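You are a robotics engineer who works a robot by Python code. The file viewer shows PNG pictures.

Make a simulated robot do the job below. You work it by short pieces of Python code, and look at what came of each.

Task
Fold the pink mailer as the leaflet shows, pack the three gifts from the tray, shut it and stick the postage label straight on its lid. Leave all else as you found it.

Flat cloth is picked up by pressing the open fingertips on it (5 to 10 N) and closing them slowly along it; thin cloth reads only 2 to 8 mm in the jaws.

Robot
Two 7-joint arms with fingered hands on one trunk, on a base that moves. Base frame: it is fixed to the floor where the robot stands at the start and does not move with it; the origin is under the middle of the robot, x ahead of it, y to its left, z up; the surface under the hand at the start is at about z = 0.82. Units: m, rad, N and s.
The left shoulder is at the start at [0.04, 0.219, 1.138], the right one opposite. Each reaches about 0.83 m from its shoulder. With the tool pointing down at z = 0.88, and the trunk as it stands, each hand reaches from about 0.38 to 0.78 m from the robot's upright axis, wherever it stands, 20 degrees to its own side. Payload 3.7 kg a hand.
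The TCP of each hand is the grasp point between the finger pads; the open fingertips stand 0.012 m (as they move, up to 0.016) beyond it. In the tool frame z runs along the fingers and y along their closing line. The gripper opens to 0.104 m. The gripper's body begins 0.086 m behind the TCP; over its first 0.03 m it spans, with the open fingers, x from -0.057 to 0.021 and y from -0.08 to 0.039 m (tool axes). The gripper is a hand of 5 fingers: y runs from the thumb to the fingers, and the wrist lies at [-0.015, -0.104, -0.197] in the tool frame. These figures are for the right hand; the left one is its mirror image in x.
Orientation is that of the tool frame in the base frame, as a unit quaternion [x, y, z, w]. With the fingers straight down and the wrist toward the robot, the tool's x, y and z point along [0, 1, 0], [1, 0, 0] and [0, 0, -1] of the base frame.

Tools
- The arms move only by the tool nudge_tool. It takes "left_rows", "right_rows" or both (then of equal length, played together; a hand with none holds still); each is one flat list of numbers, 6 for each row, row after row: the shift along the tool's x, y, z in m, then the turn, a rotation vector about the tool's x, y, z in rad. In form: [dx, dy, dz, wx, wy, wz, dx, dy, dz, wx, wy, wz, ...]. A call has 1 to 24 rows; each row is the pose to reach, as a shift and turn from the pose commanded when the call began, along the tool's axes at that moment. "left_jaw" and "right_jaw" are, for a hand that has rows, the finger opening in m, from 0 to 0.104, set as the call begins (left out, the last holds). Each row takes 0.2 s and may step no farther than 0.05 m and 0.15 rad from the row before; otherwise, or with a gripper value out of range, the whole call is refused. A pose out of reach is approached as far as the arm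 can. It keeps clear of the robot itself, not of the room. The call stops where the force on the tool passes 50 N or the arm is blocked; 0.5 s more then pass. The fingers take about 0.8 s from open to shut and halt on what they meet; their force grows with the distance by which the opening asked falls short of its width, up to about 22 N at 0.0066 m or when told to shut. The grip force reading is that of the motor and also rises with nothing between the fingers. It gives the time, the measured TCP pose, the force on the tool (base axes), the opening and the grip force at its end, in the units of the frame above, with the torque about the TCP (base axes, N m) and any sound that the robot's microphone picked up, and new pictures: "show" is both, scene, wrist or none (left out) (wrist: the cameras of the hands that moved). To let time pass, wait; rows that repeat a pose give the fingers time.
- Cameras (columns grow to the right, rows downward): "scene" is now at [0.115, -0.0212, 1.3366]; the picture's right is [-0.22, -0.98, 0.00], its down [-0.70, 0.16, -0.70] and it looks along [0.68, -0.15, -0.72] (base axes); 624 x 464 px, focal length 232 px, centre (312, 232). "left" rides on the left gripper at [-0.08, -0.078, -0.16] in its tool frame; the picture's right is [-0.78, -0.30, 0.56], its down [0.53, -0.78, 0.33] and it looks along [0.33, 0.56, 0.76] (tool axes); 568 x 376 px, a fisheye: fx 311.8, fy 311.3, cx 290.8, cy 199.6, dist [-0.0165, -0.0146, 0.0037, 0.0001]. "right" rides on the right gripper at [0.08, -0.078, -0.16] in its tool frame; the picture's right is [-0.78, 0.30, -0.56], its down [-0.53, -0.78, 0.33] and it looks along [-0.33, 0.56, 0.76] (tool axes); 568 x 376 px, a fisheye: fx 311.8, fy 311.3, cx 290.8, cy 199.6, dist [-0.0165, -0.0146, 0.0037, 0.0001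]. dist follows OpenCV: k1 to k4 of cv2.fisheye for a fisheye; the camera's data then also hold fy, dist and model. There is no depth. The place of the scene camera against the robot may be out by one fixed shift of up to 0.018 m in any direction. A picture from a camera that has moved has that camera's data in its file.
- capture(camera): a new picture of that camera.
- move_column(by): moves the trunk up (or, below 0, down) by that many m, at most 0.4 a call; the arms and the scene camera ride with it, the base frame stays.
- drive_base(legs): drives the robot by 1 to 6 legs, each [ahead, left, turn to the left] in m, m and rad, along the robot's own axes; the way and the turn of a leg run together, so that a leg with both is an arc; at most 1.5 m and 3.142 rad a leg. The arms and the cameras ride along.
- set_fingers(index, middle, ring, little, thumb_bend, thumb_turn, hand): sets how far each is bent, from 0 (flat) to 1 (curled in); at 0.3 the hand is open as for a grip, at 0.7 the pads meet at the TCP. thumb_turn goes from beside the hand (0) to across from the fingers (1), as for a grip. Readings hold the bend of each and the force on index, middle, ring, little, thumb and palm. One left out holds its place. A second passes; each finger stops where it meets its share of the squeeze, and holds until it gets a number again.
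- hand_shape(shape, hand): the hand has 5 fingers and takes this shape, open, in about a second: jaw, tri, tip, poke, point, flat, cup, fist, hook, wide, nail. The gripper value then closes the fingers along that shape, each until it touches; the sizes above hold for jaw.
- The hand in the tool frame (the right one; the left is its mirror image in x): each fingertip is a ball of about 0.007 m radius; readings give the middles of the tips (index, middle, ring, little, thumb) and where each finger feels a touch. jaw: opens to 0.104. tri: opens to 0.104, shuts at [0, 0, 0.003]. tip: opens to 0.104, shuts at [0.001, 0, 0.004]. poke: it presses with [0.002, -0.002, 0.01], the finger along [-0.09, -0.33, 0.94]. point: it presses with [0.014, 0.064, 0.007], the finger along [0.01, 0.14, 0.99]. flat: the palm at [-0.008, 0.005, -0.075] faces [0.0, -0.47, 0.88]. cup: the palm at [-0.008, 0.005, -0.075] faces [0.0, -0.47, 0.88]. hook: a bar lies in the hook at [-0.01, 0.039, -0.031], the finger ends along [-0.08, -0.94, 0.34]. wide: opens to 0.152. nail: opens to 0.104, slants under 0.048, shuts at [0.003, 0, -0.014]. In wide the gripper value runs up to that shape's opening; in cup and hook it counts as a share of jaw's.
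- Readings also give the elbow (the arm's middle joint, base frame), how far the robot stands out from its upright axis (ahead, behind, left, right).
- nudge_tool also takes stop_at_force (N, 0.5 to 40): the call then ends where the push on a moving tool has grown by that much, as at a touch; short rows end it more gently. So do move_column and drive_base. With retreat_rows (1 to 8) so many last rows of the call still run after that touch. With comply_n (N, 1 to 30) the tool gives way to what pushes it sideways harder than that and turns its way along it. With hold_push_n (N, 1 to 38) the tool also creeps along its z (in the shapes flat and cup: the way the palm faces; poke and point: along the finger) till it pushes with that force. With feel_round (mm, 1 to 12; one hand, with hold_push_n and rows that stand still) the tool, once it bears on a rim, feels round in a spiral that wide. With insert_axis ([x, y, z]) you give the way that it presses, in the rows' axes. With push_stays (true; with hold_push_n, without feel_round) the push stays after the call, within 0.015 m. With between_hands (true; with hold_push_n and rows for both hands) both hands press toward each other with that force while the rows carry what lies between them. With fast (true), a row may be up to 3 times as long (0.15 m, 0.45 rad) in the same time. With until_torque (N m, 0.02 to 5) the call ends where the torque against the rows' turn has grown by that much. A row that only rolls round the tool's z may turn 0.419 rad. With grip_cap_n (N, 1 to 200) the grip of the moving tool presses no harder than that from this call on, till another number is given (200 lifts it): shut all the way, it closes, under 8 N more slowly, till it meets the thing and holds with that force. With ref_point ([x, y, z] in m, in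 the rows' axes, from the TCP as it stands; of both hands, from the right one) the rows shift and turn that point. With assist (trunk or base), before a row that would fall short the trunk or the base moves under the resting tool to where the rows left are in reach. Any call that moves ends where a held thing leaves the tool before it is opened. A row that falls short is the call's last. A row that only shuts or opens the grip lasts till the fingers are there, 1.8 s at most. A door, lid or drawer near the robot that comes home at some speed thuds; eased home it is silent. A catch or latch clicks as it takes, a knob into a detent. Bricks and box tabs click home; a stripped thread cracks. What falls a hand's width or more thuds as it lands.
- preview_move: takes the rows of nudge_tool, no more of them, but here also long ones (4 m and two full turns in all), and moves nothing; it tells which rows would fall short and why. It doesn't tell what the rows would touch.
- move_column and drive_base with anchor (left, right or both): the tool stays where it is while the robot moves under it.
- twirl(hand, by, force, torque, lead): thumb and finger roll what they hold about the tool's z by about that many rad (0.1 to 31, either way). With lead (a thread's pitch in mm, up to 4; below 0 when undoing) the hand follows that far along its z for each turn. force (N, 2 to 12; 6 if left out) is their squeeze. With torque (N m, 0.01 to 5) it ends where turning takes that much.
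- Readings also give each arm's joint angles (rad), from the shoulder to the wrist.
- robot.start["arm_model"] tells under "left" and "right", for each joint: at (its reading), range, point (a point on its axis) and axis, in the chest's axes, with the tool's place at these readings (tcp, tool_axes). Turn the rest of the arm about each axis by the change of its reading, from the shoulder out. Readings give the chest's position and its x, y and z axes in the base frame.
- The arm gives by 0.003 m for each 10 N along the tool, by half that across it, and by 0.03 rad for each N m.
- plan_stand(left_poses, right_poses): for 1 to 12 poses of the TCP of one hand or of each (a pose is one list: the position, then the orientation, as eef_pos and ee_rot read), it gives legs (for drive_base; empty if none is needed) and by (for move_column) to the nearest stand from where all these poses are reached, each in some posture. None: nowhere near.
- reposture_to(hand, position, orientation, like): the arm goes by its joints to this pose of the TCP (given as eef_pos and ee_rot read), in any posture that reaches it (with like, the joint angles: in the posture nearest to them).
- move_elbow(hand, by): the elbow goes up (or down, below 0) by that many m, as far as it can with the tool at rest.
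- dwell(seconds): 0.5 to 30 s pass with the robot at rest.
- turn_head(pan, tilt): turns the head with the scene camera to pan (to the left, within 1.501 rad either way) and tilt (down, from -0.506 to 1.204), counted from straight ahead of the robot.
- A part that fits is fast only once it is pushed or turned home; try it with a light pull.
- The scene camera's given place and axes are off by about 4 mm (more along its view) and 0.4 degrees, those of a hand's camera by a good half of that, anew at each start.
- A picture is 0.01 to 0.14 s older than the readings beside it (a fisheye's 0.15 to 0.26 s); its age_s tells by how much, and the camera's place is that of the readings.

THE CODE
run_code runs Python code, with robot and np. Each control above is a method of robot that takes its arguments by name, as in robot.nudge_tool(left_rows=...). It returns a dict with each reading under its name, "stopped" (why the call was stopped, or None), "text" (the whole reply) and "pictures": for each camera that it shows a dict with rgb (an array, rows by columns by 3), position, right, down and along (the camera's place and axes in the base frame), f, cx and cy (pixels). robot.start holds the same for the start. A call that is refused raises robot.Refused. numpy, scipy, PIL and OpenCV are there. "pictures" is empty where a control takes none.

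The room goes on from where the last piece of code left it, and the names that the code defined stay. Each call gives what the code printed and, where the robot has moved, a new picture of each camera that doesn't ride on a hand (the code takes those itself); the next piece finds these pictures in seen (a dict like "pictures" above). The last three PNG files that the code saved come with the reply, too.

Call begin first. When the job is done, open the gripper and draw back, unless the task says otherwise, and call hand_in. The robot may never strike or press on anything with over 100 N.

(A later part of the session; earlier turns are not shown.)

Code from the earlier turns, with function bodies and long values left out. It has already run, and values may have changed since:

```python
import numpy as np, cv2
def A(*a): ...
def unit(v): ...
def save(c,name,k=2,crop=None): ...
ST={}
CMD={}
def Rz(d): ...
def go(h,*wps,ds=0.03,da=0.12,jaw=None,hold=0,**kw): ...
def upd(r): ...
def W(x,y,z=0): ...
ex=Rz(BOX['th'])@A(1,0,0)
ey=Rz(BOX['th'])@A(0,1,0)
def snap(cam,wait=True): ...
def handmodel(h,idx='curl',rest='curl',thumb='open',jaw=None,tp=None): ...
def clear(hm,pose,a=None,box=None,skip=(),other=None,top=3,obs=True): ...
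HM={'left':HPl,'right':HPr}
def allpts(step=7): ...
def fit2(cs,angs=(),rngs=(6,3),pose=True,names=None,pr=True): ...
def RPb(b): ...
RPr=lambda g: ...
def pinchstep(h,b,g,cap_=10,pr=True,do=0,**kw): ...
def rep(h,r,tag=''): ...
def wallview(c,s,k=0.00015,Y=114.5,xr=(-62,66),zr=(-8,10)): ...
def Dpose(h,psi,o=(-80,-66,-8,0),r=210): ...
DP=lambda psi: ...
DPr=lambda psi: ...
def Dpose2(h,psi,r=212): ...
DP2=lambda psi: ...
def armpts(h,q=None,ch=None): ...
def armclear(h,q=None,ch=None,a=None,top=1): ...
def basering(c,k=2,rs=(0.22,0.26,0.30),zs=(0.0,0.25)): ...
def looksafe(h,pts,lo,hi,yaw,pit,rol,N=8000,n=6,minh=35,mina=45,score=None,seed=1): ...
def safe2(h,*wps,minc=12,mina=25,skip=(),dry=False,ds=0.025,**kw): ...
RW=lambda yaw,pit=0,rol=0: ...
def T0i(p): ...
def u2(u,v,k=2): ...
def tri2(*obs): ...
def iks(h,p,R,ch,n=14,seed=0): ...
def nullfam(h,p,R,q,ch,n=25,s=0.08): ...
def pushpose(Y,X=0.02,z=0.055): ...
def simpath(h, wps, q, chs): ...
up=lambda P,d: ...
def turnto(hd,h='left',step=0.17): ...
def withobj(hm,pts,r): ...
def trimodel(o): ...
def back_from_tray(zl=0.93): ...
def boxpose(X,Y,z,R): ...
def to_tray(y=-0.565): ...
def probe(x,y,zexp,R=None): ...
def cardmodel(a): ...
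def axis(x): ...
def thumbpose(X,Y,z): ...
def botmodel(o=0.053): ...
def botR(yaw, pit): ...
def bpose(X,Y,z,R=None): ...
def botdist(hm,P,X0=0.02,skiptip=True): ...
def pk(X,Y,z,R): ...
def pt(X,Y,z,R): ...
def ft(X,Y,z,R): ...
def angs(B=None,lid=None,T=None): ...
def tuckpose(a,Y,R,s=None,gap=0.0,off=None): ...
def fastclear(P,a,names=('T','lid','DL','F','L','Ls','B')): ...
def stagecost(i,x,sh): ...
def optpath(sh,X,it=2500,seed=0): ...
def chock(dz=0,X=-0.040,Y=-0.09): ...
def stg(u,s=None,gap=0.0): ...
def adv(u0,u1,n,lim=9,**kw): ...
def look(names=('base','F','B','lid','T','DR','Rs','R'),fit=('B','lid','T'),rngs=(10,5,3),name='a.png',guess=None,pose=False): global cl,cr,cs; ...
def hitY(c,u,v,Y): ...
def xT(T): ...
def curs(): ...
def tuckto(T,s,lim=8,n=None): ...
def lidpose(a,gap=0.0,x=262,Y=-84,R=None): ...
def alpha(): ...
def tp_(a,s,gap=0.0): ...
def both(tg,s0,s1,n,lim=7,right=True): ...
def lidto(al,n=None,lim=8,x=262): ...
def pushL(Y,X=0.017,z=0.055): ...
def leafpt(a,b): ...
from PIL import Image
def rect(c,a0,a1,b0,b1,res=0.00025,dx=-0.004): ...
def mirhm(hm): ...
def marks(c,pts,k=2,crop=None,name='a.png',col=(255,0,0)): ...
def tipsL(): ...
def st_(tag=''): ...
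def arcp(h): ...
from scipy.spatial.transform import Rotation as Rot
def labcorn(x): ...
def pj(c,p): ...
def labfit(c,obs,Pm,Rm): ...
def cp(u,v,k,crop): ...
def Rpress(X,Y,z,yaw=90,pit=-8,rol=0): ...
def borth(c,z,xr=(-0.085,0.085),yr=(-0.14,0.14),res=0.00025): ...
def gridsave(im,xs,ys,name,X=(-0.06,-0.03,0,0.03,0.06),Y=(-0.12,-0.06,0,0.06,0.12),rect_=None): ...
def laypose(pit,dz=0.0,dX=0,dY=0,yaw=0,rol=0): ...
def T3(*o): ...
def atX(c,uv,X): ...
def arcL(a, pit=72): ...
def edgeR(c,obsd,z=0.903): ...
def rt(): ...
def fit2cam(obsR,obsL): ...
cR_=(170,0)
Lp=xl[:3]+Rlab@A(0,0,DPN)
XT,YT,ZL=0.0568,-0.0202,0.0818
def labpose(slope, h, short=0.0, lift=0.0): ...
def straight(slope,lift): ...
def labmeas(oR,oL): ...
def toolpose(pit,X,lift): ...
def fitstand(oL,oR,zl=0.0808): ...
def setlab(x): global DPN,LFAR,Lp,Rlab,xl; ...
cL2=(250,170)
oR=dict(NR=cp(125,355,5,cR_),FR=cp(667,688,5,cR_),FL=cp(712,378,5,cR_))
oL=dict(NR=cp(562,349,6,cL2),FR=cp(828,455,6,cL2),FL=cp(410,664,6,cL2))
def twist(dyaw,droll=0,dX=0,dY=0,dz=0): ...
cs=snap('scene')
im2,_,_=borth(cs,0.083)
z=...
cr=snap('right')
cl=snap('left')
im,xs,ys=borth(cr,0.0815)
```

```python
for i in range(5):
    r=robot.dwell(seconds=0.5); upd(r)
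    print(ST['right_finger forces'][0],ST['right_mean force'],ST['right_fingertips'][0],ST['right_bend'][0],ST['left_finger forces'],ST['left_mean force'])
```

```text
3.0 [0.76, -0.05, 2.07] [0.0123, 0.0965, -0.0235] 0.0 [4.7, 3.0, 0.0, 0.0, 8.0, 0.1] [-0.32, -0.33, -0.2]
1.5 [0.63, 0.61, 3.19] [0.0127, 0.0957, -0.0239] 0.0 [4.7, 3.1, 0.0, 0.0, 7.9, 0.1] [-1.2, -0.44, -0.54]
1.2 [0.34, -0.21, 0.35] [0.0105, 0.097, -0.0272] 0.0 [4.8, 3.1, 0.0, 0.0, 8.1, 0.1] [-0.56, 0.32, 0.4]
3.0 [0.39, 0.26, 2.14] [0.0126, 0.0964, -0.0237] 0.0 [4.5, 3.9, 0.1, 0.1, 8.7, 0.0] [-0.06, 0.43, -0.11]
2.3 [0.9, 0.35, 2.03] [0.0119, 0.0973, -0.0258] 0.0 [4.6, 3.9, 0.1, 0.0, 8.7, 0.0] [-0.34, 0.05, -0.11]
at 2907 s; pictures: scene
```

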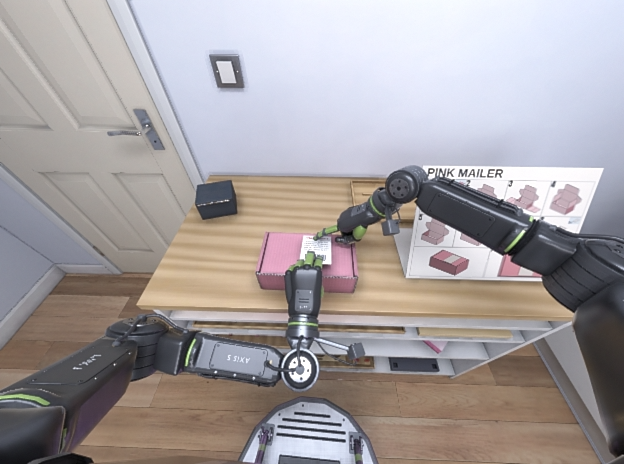

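```python
go('right',Rpress(0.044,-0.0205,0.104,yaw=75),ds=0.004,quiet=True)
safe2('right',Rpress(0.05,-0.09,0.17,yaw=75),mina=60,minc=8)
r=robot.hand_shape(shape='point',hand='right'); upd(r)
r=robot.dwell(seconds=1); upd(r)
print(ST['right_shape'],ST['right_bend'],ST['right_fingertips'])
tP=np.array(ST['right_fingertips'])
try:
    HP=handmodel('right',idx='jaw',rest='curl',thumb='open',jaw=0.104,tp=tP)
except Exception as e:
    print(e); HP=None
if HP is not None:
    for p_,r_,n_ in zip(*HP):
        pass
    print([type(x) for x in HP],HP[0].shape, sorted(set(HP[2])))
    for n_ in sorted(set(HP[2])):
        m=HP[2]==n_; print(n_,np.round(HP[0][m][0],3),np.round(HP[0][m][-1],3),np.round(HP[1][m][[0,-1]],3))
cr=snap('right'); cl=snap('left'); save(cl,'b.png',k=2); save(cr,'a.png',k=2)
```

```text
ok hand (27.8, 'i2', 'lid') arm planned (93.4, 'fore', 'leaflet') now (110.2, 'fore', 'leaflet')
point [0.29, 1.0, 1.0, 1.0, 0.99, 0.87] [[0.0145, 0.063, 0.0001], [-0.0093, -0.0072, -0.0576], [-0.025, -0.0103, -0.0618], [-0.0376, -0.0083, -0.0673], [0.0188, 0.0309, -0.0266]]
[<class 'numpy.ndarray'>, <class 'numpy.ndarray'>, <class 'numpy.ndarray'>] (131, 3) [np.str_('cam0'), np.str_('cam1'), np.str_('i0'), np.str_('i1'), np.str_('i2'), np.str_('l0'), np.str_('l1'), np.str_('l2'), np.str_('m0'), np.str_('m1'), np.str_('m2'), np.str_('palm0'), np.str_('r0'), np.str_('r1'), np.str_('r2'), np.str_('t0'), np.str_('t1'), np.str_('t2'), np.str_('t3'), np.str_('wrist0')]
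cam0 [ 0.015 -0.072 -0.165] [ 0.065 -0.08  -0.168] [0.008 0.01 ]
cam1 [ 0.065 -0.08  -0.168] [ 0.084 -0.084 -0.17 ] [0.01  0.023]
i0 [ 0.005  0.025 -0.079] [ 0.01   0.049 -0.033] [0.009 0.008]
i1 [ 0.01   0.049 -0.033] [ 0.013  0.058 -0.01 ] [0.008 0.007]
i2 [ 0.013  0.058 -0.01 ] [0.014 0.063 0.   ] [0.007 0.007]
l0 [-0.039  0.017 -0.082] [-0.038  0.018 -0.045] [0.009 0.008]
l1 [-0.038  0.018 -0.045] [-0.038 -0.003 -0.05 ] [0.008 0.007]
l2 [-0.038 -0.003 -0.05 ] [-0.038 -0.008 -0.067] [0.007 0.007]
m0 [-0.011  0.029 -0.079] [-0.01   0.031 -0.035] [0.009 0.008]
m1 [-0.01   0.031 -0.035] [-0.009  0.003 -0.039] [0.008 0.007]
m2 [-0.009  0.003 -0.039] [-0.009 -0.007 -0.058] [0.007 0.007]
palm0 [-0.002 -0.038 -0.115] [-0.036  0.01  -0.084] [0.02  0.014]
r0 [-0.026  0.025 -0.079] [-0.025  0.025 -0.035] [0.009 0.008]
r1 [-0.025  0.025 -0.035] [-0.025 -0.002 -0.043] [0.008 0.007]
r2 [-0.025 -0.002 -0.043] [-0.025 -0.01  -0.062] [0.007 0.007]
t0 [ 0.006 -0.028 -0.088] [ 0.009 -0.018 -0.075] [0.013 0.016]
t1 [ 0.009 -0.018 -0.075] [ 0.012 -0.008 -0.062] [0.016 0.011]
t2 [ 0.012 -0.008 -0.062] [ 0.017  0.017 -0.04 ] [0.011 0.009]
t3 [ 0.017  0.017 -0.04 ] [ 0.019  0.031 -0.027] [0.009 0.008]
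wrist0 [-0.015 -0.052 -0.132] [-0.015 -0.104 -0.197] [0.034 0.042]
at 2914 s; pictures: scene, b.png, a.png
```

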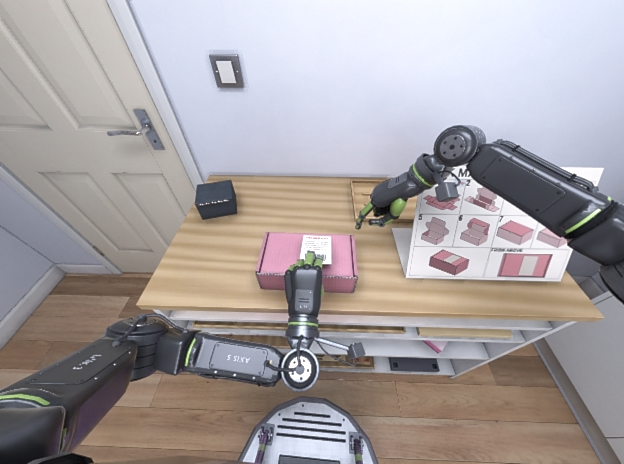

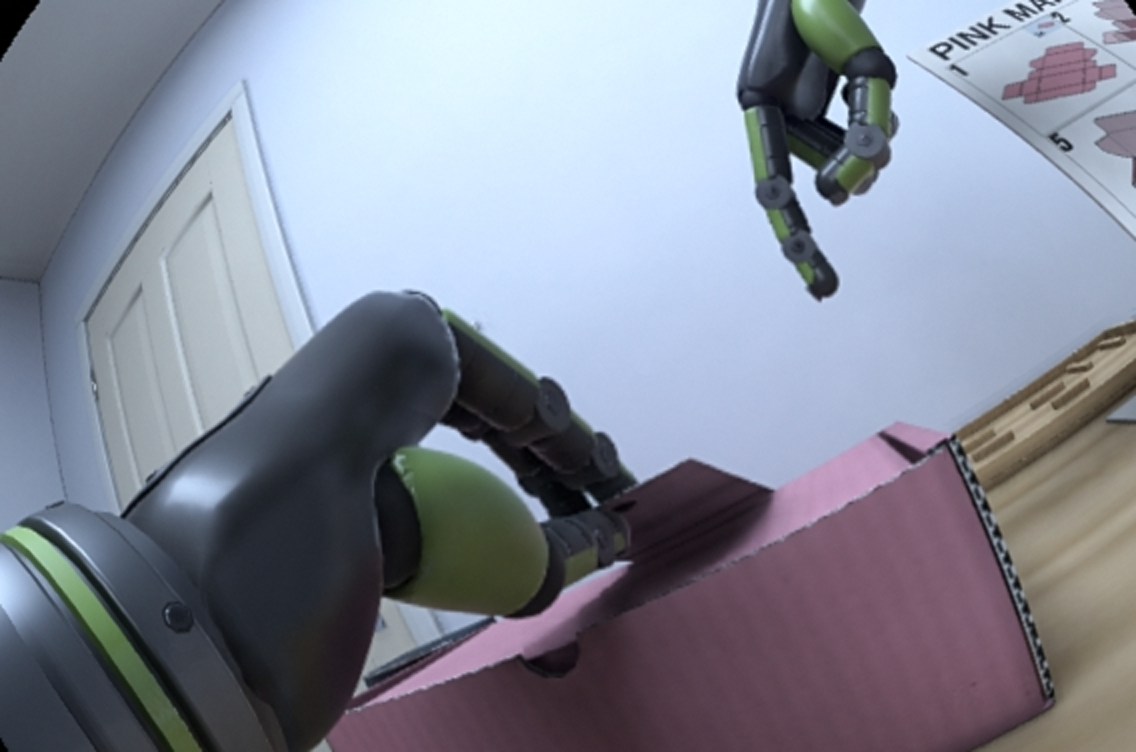

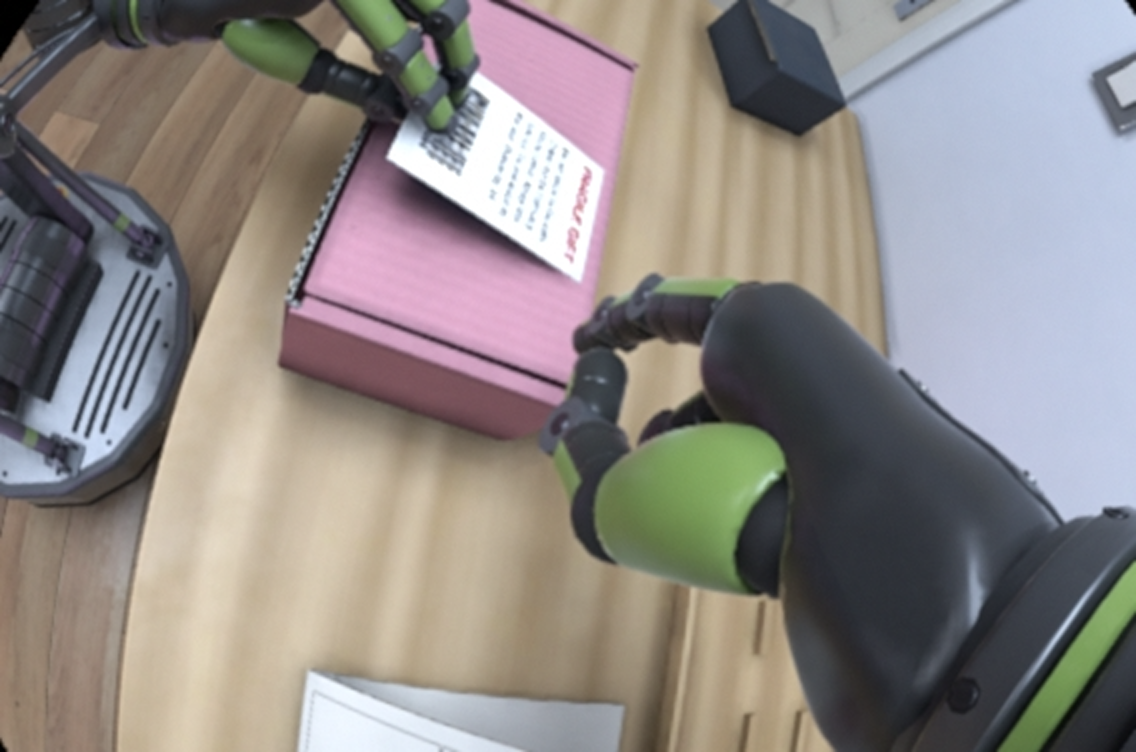

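```python
HM['right']=HP; tR=tP[0].copy()
im,xs,ys=borth(cr,0.0815); gridsave(im,xs,ys,'c.png')
RP_=lambda X,Y,z: Rpress(X,Y,z,yaw=75,pit=-14)
safe2('right',RP_(0.046,-0.05,0.125),RP_(0.046,-0.0205,0.102),mina=60,minc=8,ds=0.008)
go('right',CMD['right'],hold=3,quiet=True); print(rt())
z=0.102
for i in range(20):
    z-=0.0006 if z<0.0975 else 0.0016
    go('right',RP_(0.046,-0.0205,z),hold=2,quiet=True)
    f=ST['right_finger forces'][0]; print(round(z,4),rt(),f)
    if f>=1.0: break
for i in range(3):
    r=robot.dwell(seconds=0.5); upd(r)
    print(ST['right_finger forces'][0],ST['right_mean force'],ST['right_fingertips'][0])
cr=snap('right'); cl=snap('left')
im,xs,ys=borth(cr,0.0815); gridsave(im,xs,ys,'a.png'); save(cl,'b.png',k=6,crop=(250,170,440,330))
```

```text
ok hand (11.2, 'i2', 'lid') arm planned (105.7, 'fore', 'leaflet') now (126.9, 'fore', 'leaflet')
[ 44.4 -20.7 101.3]
0.1004 [ 46.7 -21.7 100.5] 0.1
0.0988 [ 46.5 -19.9  99.2] 0.0
0.0972 [ 46.1 -20.3  97.4] 0.0
0.0966 [ 46.  -20.3  97.5] 0.0
0.096 [ 46.8 -20.5  96. ] 0.0
0.0954 [ 46.5 -21.   94.6] 0.0
0.0948 [ 46.5 -21.1  94.6] 0.0
0.0942 [ 47.1 -23.1  94.7] 1.7
1.5 [0.13, -0.29, 1.46] [0.0136, 0.0612, 0.0]
1.4 [0.33, -0.07, 0.95] [0.0133, 0.0626, -0.0007]
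1.2 [-0.03, -0.14, 0.99] [0.0142, 0.0627, -0.0005]
at 2927 s; pictures: scene, c.png, a.png, b.png
```

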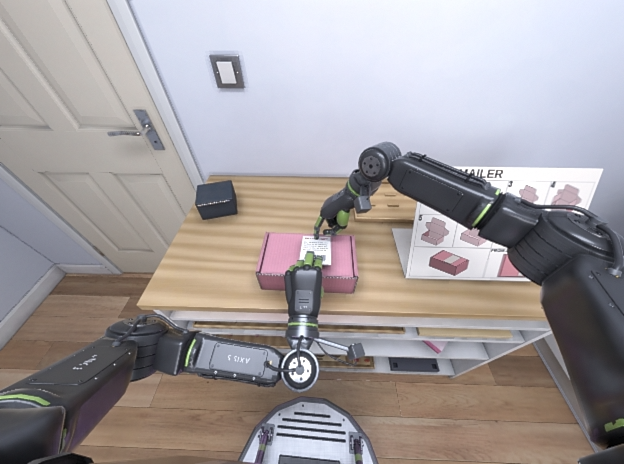

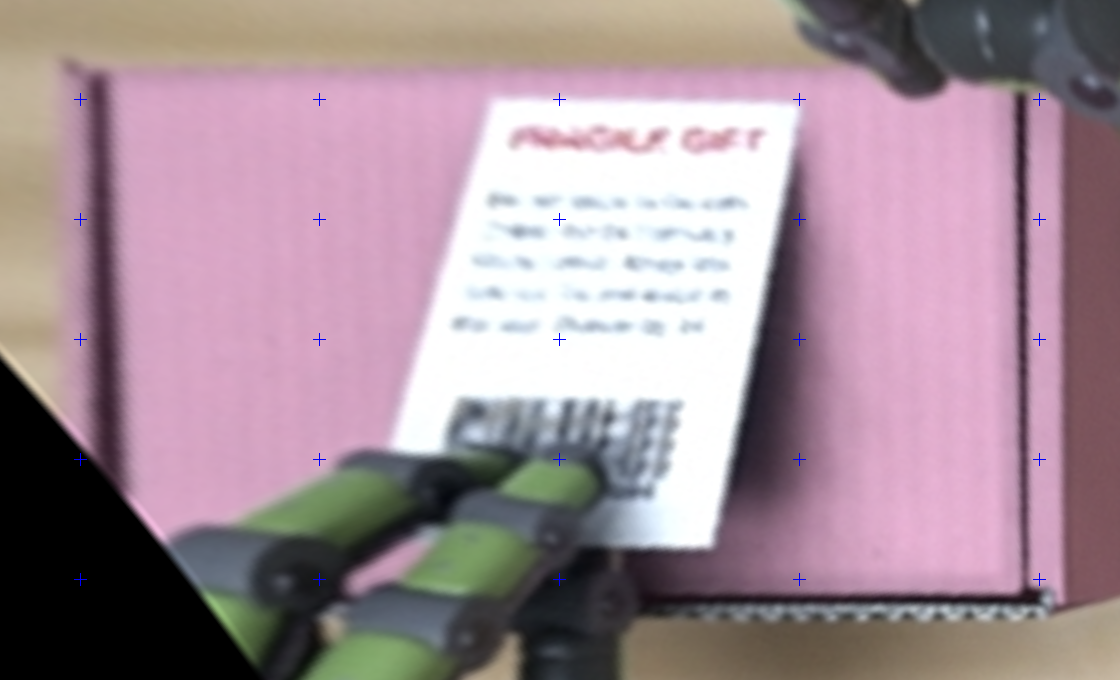

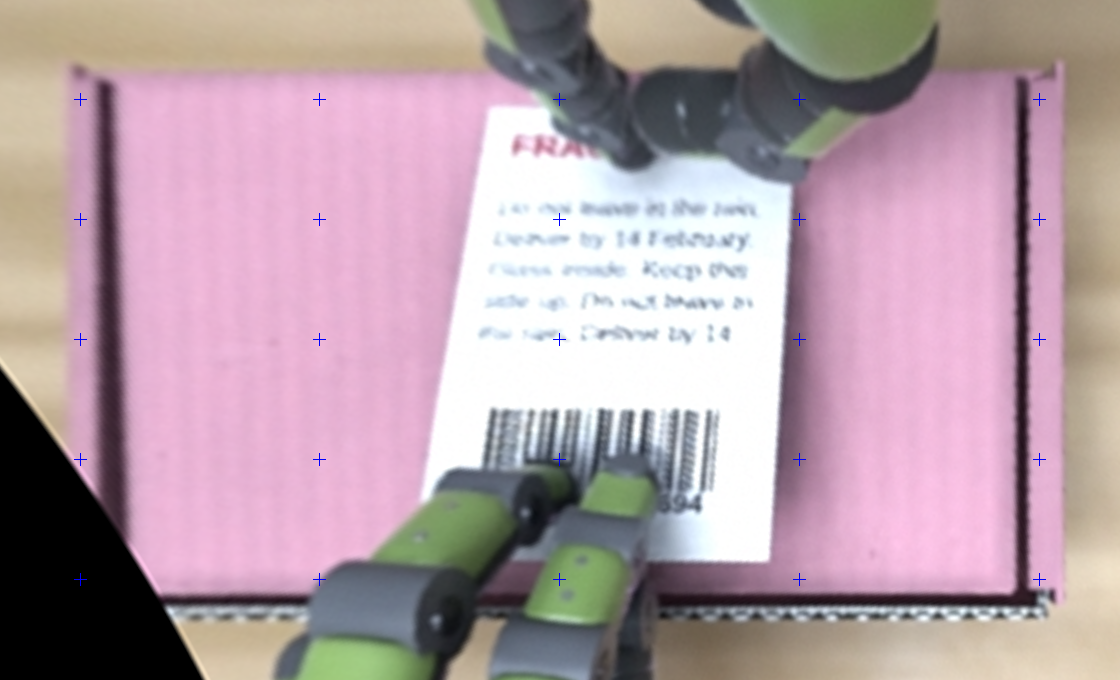

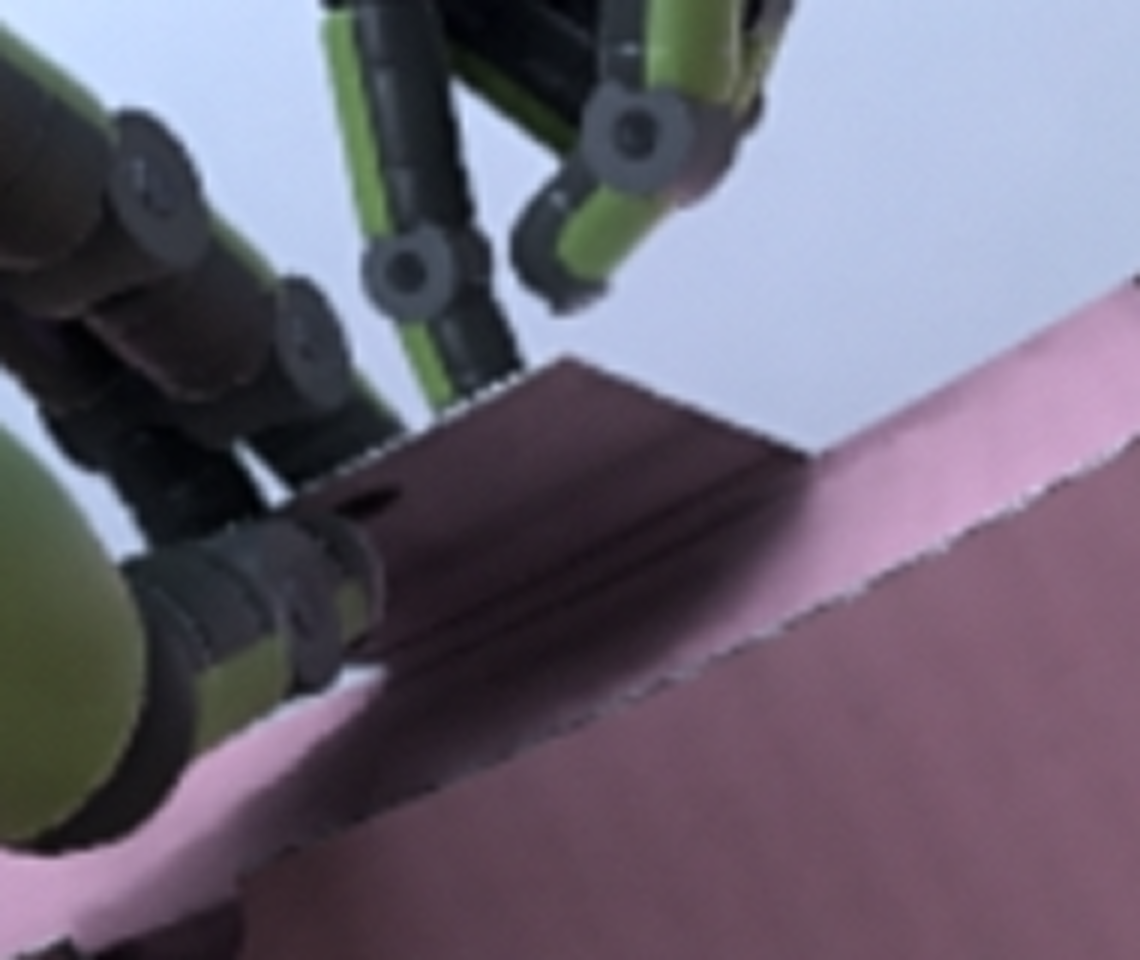

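```python
go('right',RP_(0.046,-0.0205,z-0.0003),hold=2,quiet=True); print(ST['right_finger forces'][0])
Pq,Rq=CMD['left']
r=robot.set_fingers(index=0.6,middle=0.6,hand='left'); upd(r); f1=ST['right_finger forces'][0]; b1=(ST['left_bend'],ST['left_finger forces'])
go('left',(Pq-ex*0.012+A(0,0,0.002),Rq),(Pq-ex*0.034+A(0,0,0.001),Rq),ds=0.004)
print(f1,b1,ST['right_finger forces'][0],ST.get('heard'))
cr=snap('right'); cl=snap('left'); cs=snap('scene')
im,xs,ys=borth(cr,0.0815); gridsave(im,xs,ys,'a.png'); save(cl,'b.png',k=4,crop=(250,140,530,360))
im,xs,ys=borth(cs,0.083); gridsave(im,xs,ys,'c.png')
```

```text
1.4
L p=[ 0.4043 -0.297   0.9338] err=[0.2 0.3 0.6] ang=0.007 F=[-0.4, 0.7, 0.4] T=[-0.02, 0.0, 0.0] open=0.0133 ff=[0.0, 0.0, 0.1, 0.1, 0.0, 0.1]
1.6 ([0.63, 0.64, 1.0, 1.0, 0.71, 1.0], [0.1, 0.0, 0.1, 0.0, 0.2, 0.0]) 0.1 click, click, click, click
at 2933 s; pictures: scene, a.png, b.png, c.png
```

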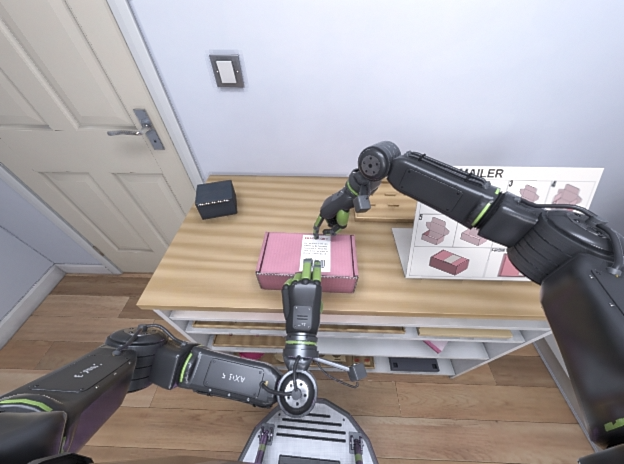

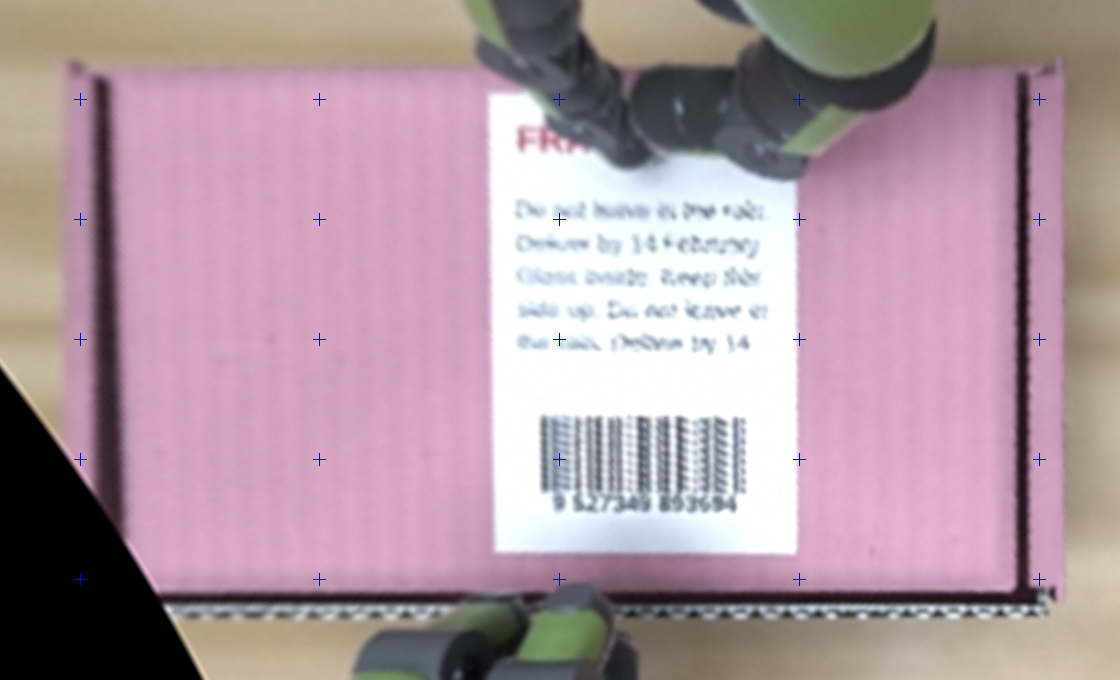

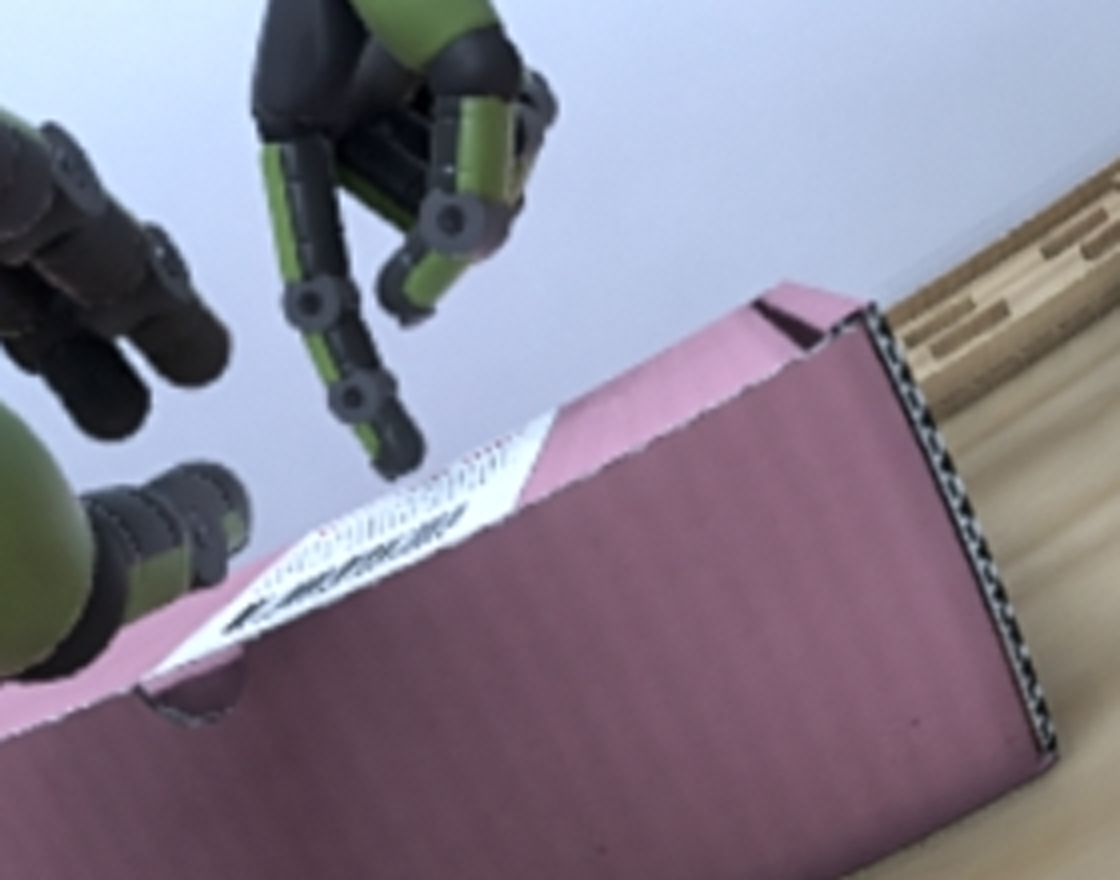

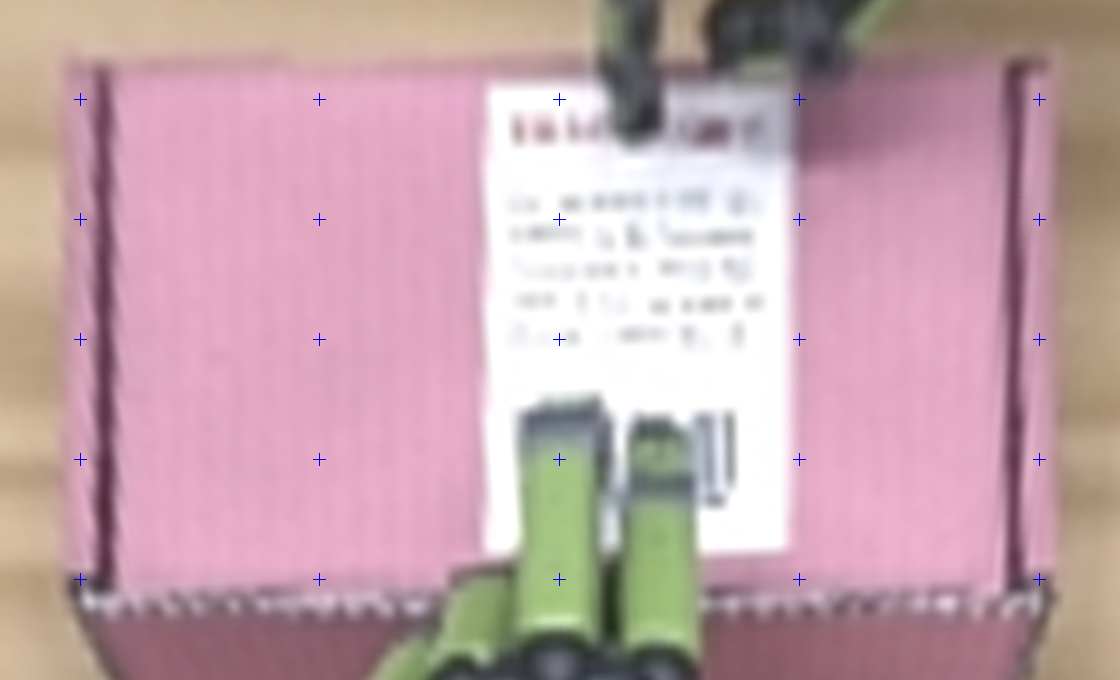

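```python
ST.pop('heard',None)
def dab(X,Y,F=5,zmin=0.080,hold=1.0):
    P,R=CMD['right']
    cur=rt()/1000
    go('right',RP_(cur[0],cur[1],0.099),RP_(X,Y,0.099),RP_(X,Y,0.093),ds=0.008,quiet=True)
    z=0.093; log=[]
    while z>zmin:
        z-=0.001
        go('right',RP_(X,Y,z),hold=1,quiet=True,stop_at_force=12)
        f=ST['right_finger forces'][0]; log.append((round(z*1000),f))
        if f>=F: break
    r=robot.dwell(seconds=hold); upd(r)
    print((X,Y),log,'end',rt(),ST['right_finger forces'][0],ST['right_mean force'],ST.get('heard'))
    go('right',RP_(X,Y,0.099),ds=0.004,quiet=True)
go('left',(CMD['left'][0]-ex*0.035+A(0,0,0.01),CMD['left'][1]),ds=0.01,quiet=True)
dab(0.046,-0.0205)
dab(0.004,-0.0205)
cr=snap('right'); cl=snap('left')
im,xs,ys=borth(cr,0.0815); gridsave(im,xs,ys,'a.png'); save(cl,'b.png',k=4,crop=(250,140,530,360))
```

```text
(0.046, -0.0205) [(92, 0.1), (91, 0.0), (90, 0.3), (89, 2.8), (88, 3.9), (87, 4.6), (86, 6.0)] end [ 47.8 -21.9  90.2] 6.2 [-0.78, -1.63, 5.73] None
(0.004, -0.0205) [(92, 0.0), (91, 0.0), (90, 0.0), (89, 0.9), (88, 2.7), (87, 2.9), (86, 3.7), (85, 6.0)] end [  3.6 -21.8  88.4] 6.0 [-0.06, -0.79, 6.08] None
at 2953 s; pictures: scene, a.png, b.png
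```

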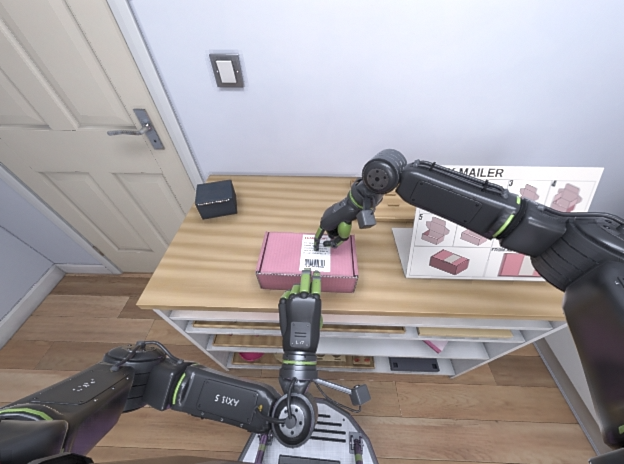

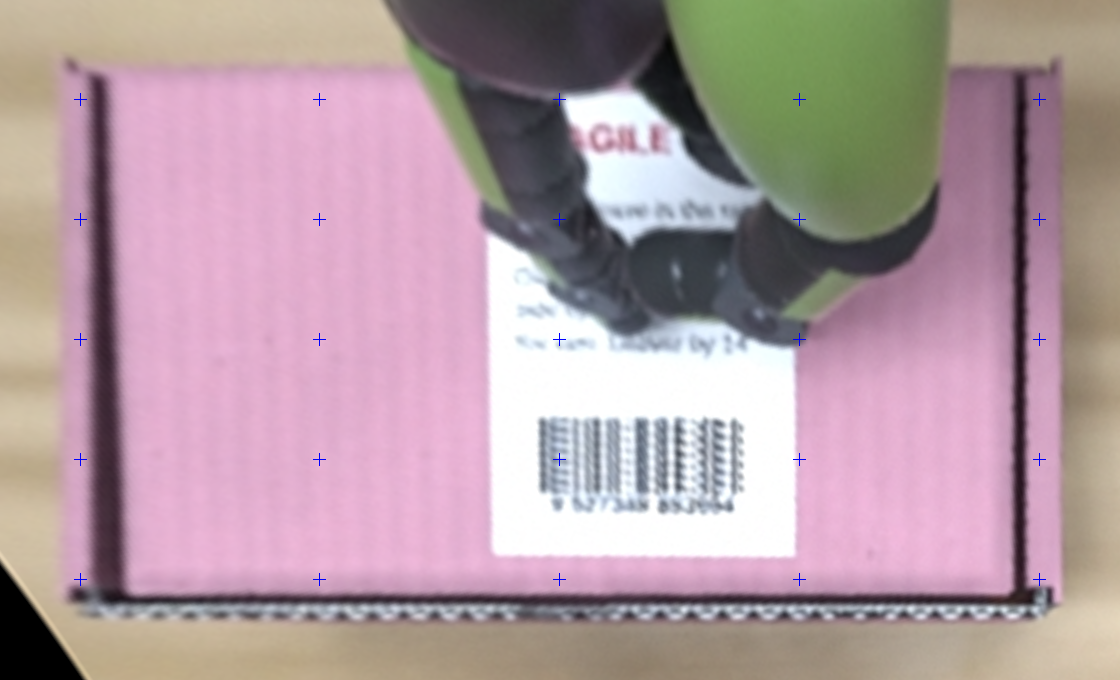

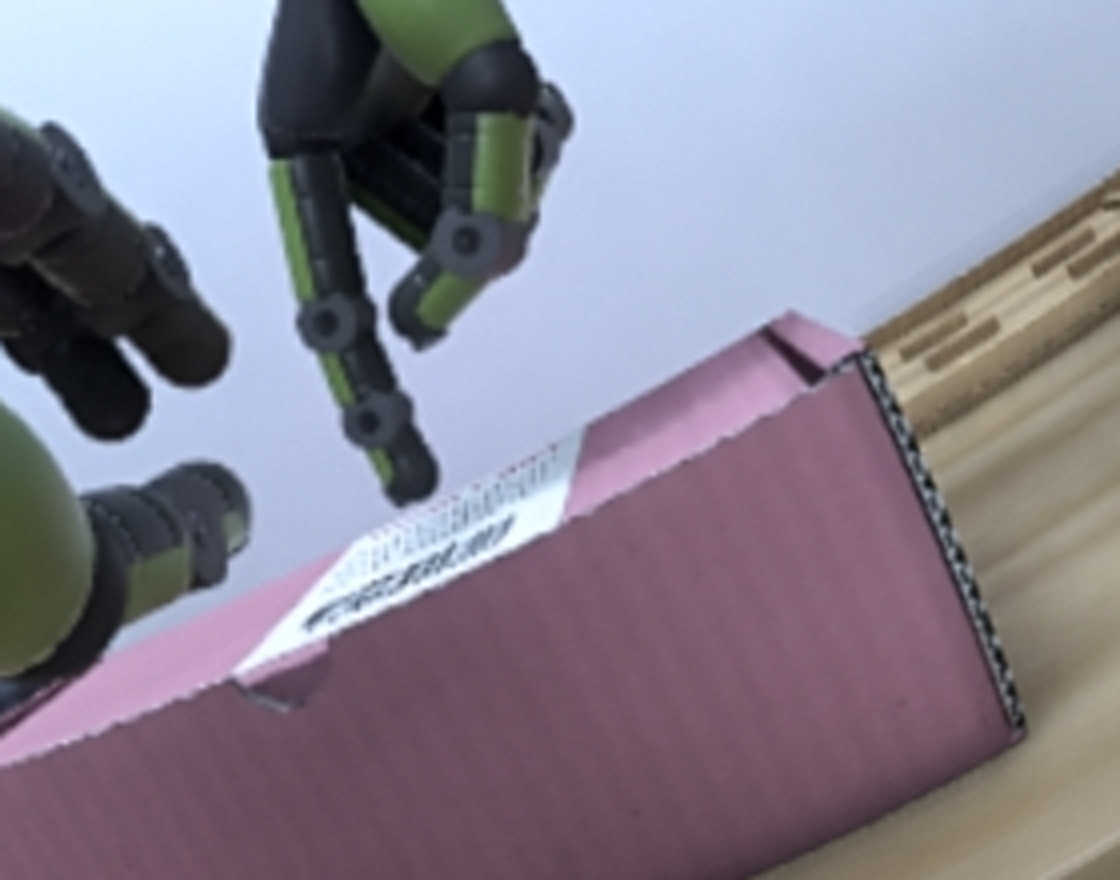

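```python
def dab(X,Y,F=5,zmin=0.079,hold=0.6):
    cur=rt()/1000
    zc=0.0885+0.045*(X-0.004)
    go('right',RP_(X,Y,0.099),RP_(X,Y,zc+0.003),ds=0.008,quiet=True)
    z=zc+0.001; log=[]
    while z>zmin:
        z-=0.0015
        go('right',RP_(X,Y,z),hold=1,quiet=True,stop_at_force=12)
        f=ST['right_finger forces'][0]; log.append((round(z*1000),f))
        if f>=F: break
    r=robot.dwell(seconds=hold); upd(r)
    print((X,Y),log,'end',rt(),ST['right_finger forces'][0],ST['right_mean force'],ST.get('heard'))
    go('right',RP_(X,Y,0.099),ds=0.004,quiet=True)
for X,Y in [(-0.040,-0.0205),(-0.040,0.006),(-0.040,-0.047),(0.048,-0.047),(0.048,0.006)]:
    print(clear(HM['right'],RP_(X,Y,0.087),top=3))
    dab(X,Y)
go('right',RP_(0.05,-0.0205,0.115),ds=0.01,quiet=True)
cr=snap('right'); cl=snap('left')
im,xs,ys=borth(cr,0.0815); gridsave(im,xs,ys,'a.png'); save(cl,'b.png',k=4,crop=(250,140,530,360))
```

```text
[(-3.8, 'i2', 'lid'), (16.2, 'i2', 'T'), (25.1, 'i2', 'F')]
(-0.04, -0.0205) [(86, 2.0), (85, 4.8), (83, 6.7)] end [-39.6 -22.8  87.1] 6.4 [-0.33, -1.29, 6.4] None
[(-3.8, 'i2', 'lid'), (16.2, 'i2', 'T'), (25.5, 'i2', 'F')]
(-0.04, 0.006) [(86, 1.5), (85, 3.1), (83, 5.3)] end [-40.4   4.1  87.4] 6.4 [-0.64, -0.65, 5.7] None
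[(-3.8, 'i2', 'lid'), (16.2, 'i2', 'T'), (25.1, 'i2', 'F')]
(-0.04, -0.047) [(86, 2.2), (85, 4.5), (83, 5.6)] end [-38.9 -48.6  87.8] 5.6 [-1.07, -1.04, 5.26] None
[(-3.8, 'i2', 'lid'), (12.3, 'i2', 'B'), (48.2, 't3', 'DR')]
(0.048, -0.047) [(90, 0.7), (88, 3.6), (87, 5.2)] end [ 49.8 -48.4  89.8] 5.0 [-0.58, -1.07, 5.07] None
[(-3.8, 'i2', 'lid'), (12.3, 'i2', 'B'), (76.6, 'r1', 'DR')]
(0.048, 0.006) [(90, 1.9), (88, 3.1), (87, 5.2)] end [49.1  5.3 90.6] 5.4 [-0.28, 0.02, 5.55] None
at 2985 s; pictures: scene, a.png, b.png
```

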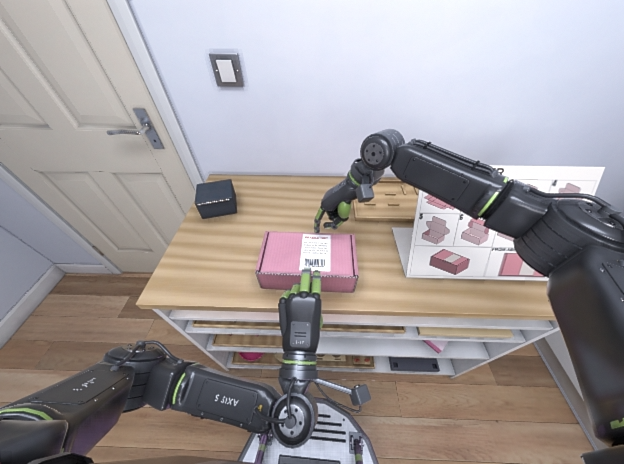

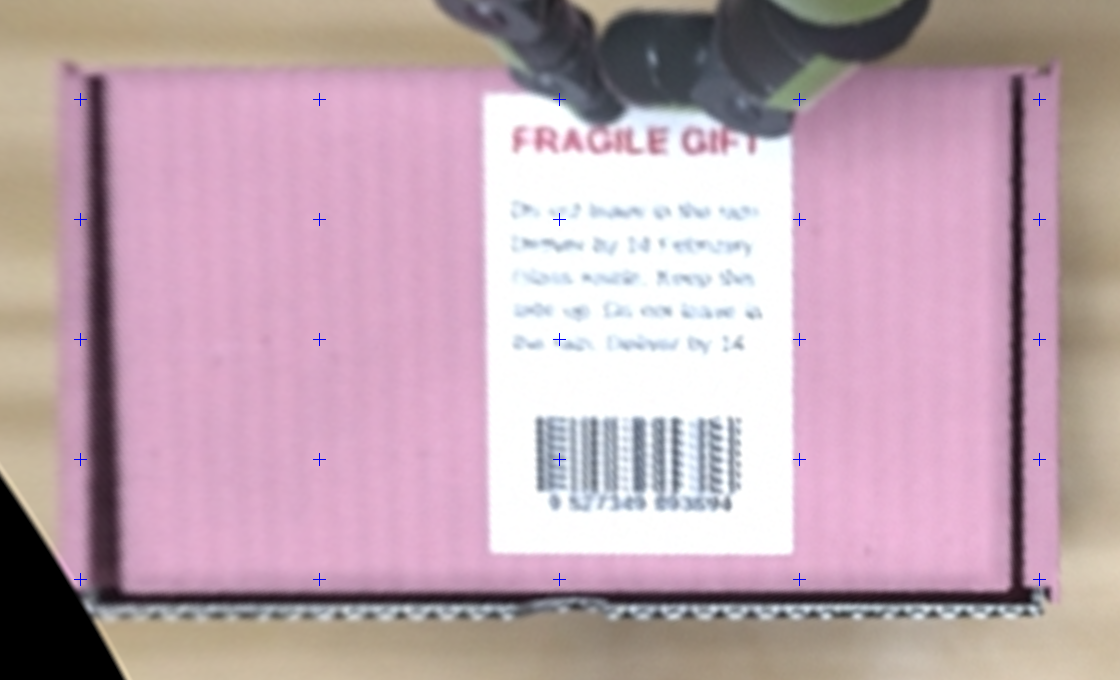

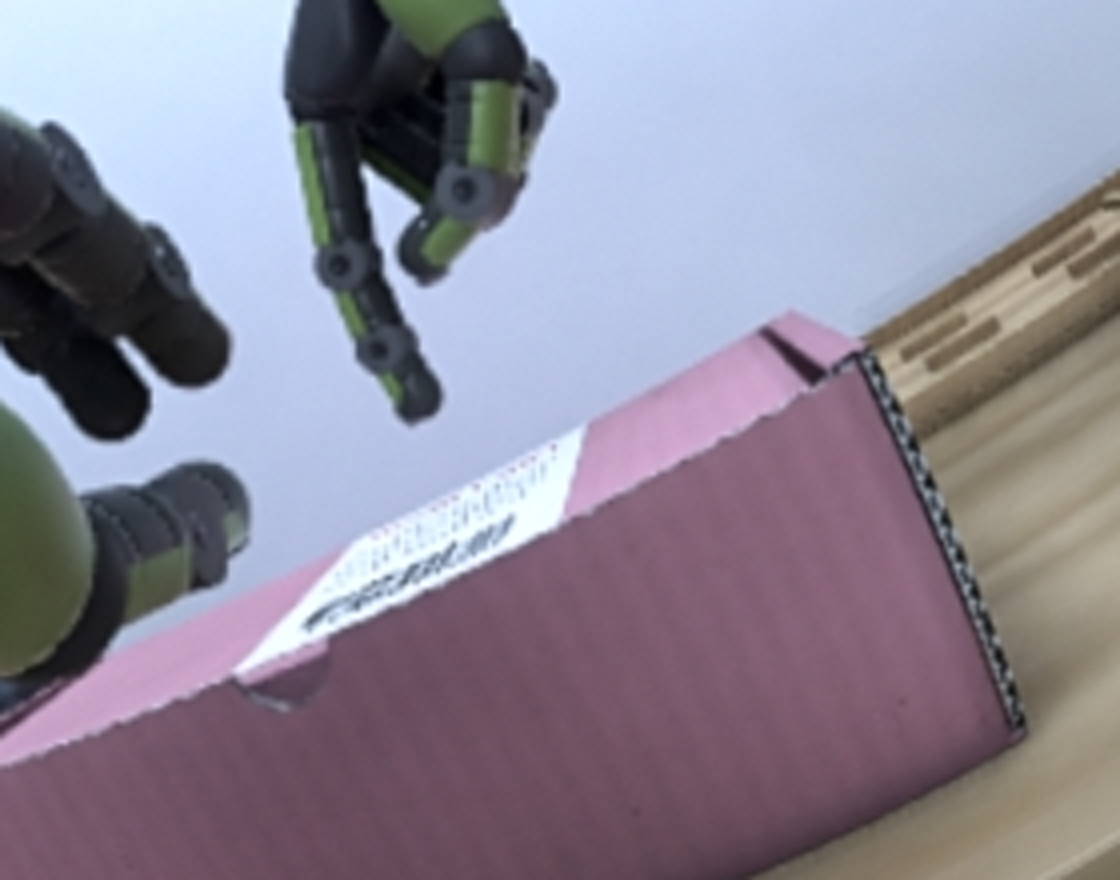

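```python
go('right',RP_(0.052,-0.0205,0.094),ds=0.006,quiet=True)
go('right',RP_(0.052,-0.0205,0.0878),ds=0.001,hold=2,stop_at_force=12)
for X,zz in [(0.02,0.0866),(-0.012,0.0855),(-0.044,0.0845)]:
    go('right',RP_(X,-0.0205,zz),ds=0.003,stop_at_force=12)
go('right',RP_(-0.044,-0.0205,0.10),ds=0.004,quiet=True)
go('right',RP_(0.05,-0.0205,0.115),ds=0.015,quiet=True)
cr2=snap('right'); cl=snap('left')
im,xs,ys=borth(cr2,0.0815); gridsave(im,xs,ys,'a.png'); save(cl,'b.png',k=4,crop=(250,140,530,360))
```

```text
R p=[ 0.5299 -0.3585  0.9275] err=[-1.1 -1.9  2.4] ang=0.012 F=[-0.9, -1.1, 3.5] T=[0.25, 0.0, 0.07] open=0.0959 ff=[4.1, 0.0, 0.0, 0.1, 0.0, 0.0] meanF=[-0.41, -1.2, 3.64]
  >> ['right: [[0.0096, 0.0685, 0.0049], -, -, -, -]']
R p=[ 0.5008 -0.3587  0.9267] err=[ 1.8 -1.3  2.8] ang=0.016 F=[0.5, 0.5, 4.6] T=[0.29, -0.02, -0.04] open=0.0959 ff=[4.7, 0.0, 0.1, 0.0, 0.0, 0.0]
  >> ['right: [[0.0098, 0.0682, 0.0063], -, -, -, -]']
R p=[ 0.4697 -0.3592  0.9238] err=[ 2.7 -1.1  1. ] ang=0.013 F=[1.2, 0.3, 4.6] T=[0.24, -0.04, -0.08] open=0.0959 ff=[3.5, 0.0, 0.1, 0.0, 0.0, 0.1]
  >> ['right: [[0.0111, 0.0689, 0.0046], -, -, -, -]']
R p=[ 0.435  -0.3591  0.9238] err=[-0.  -0.3  2. ] ang=0.014 F=[1.8, 0.4, 3.8] T=[0.25, -0.05, -0.1] open=0.0002 ff=[3.9, 0.0, 0.0, 0.0, 0.1, 0.1]
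  >> ['right: [[0.0101, 0.0689, 0.0044], -, -, -, -]']
at 3000 s; pictures: scene, a.png, b.png
```

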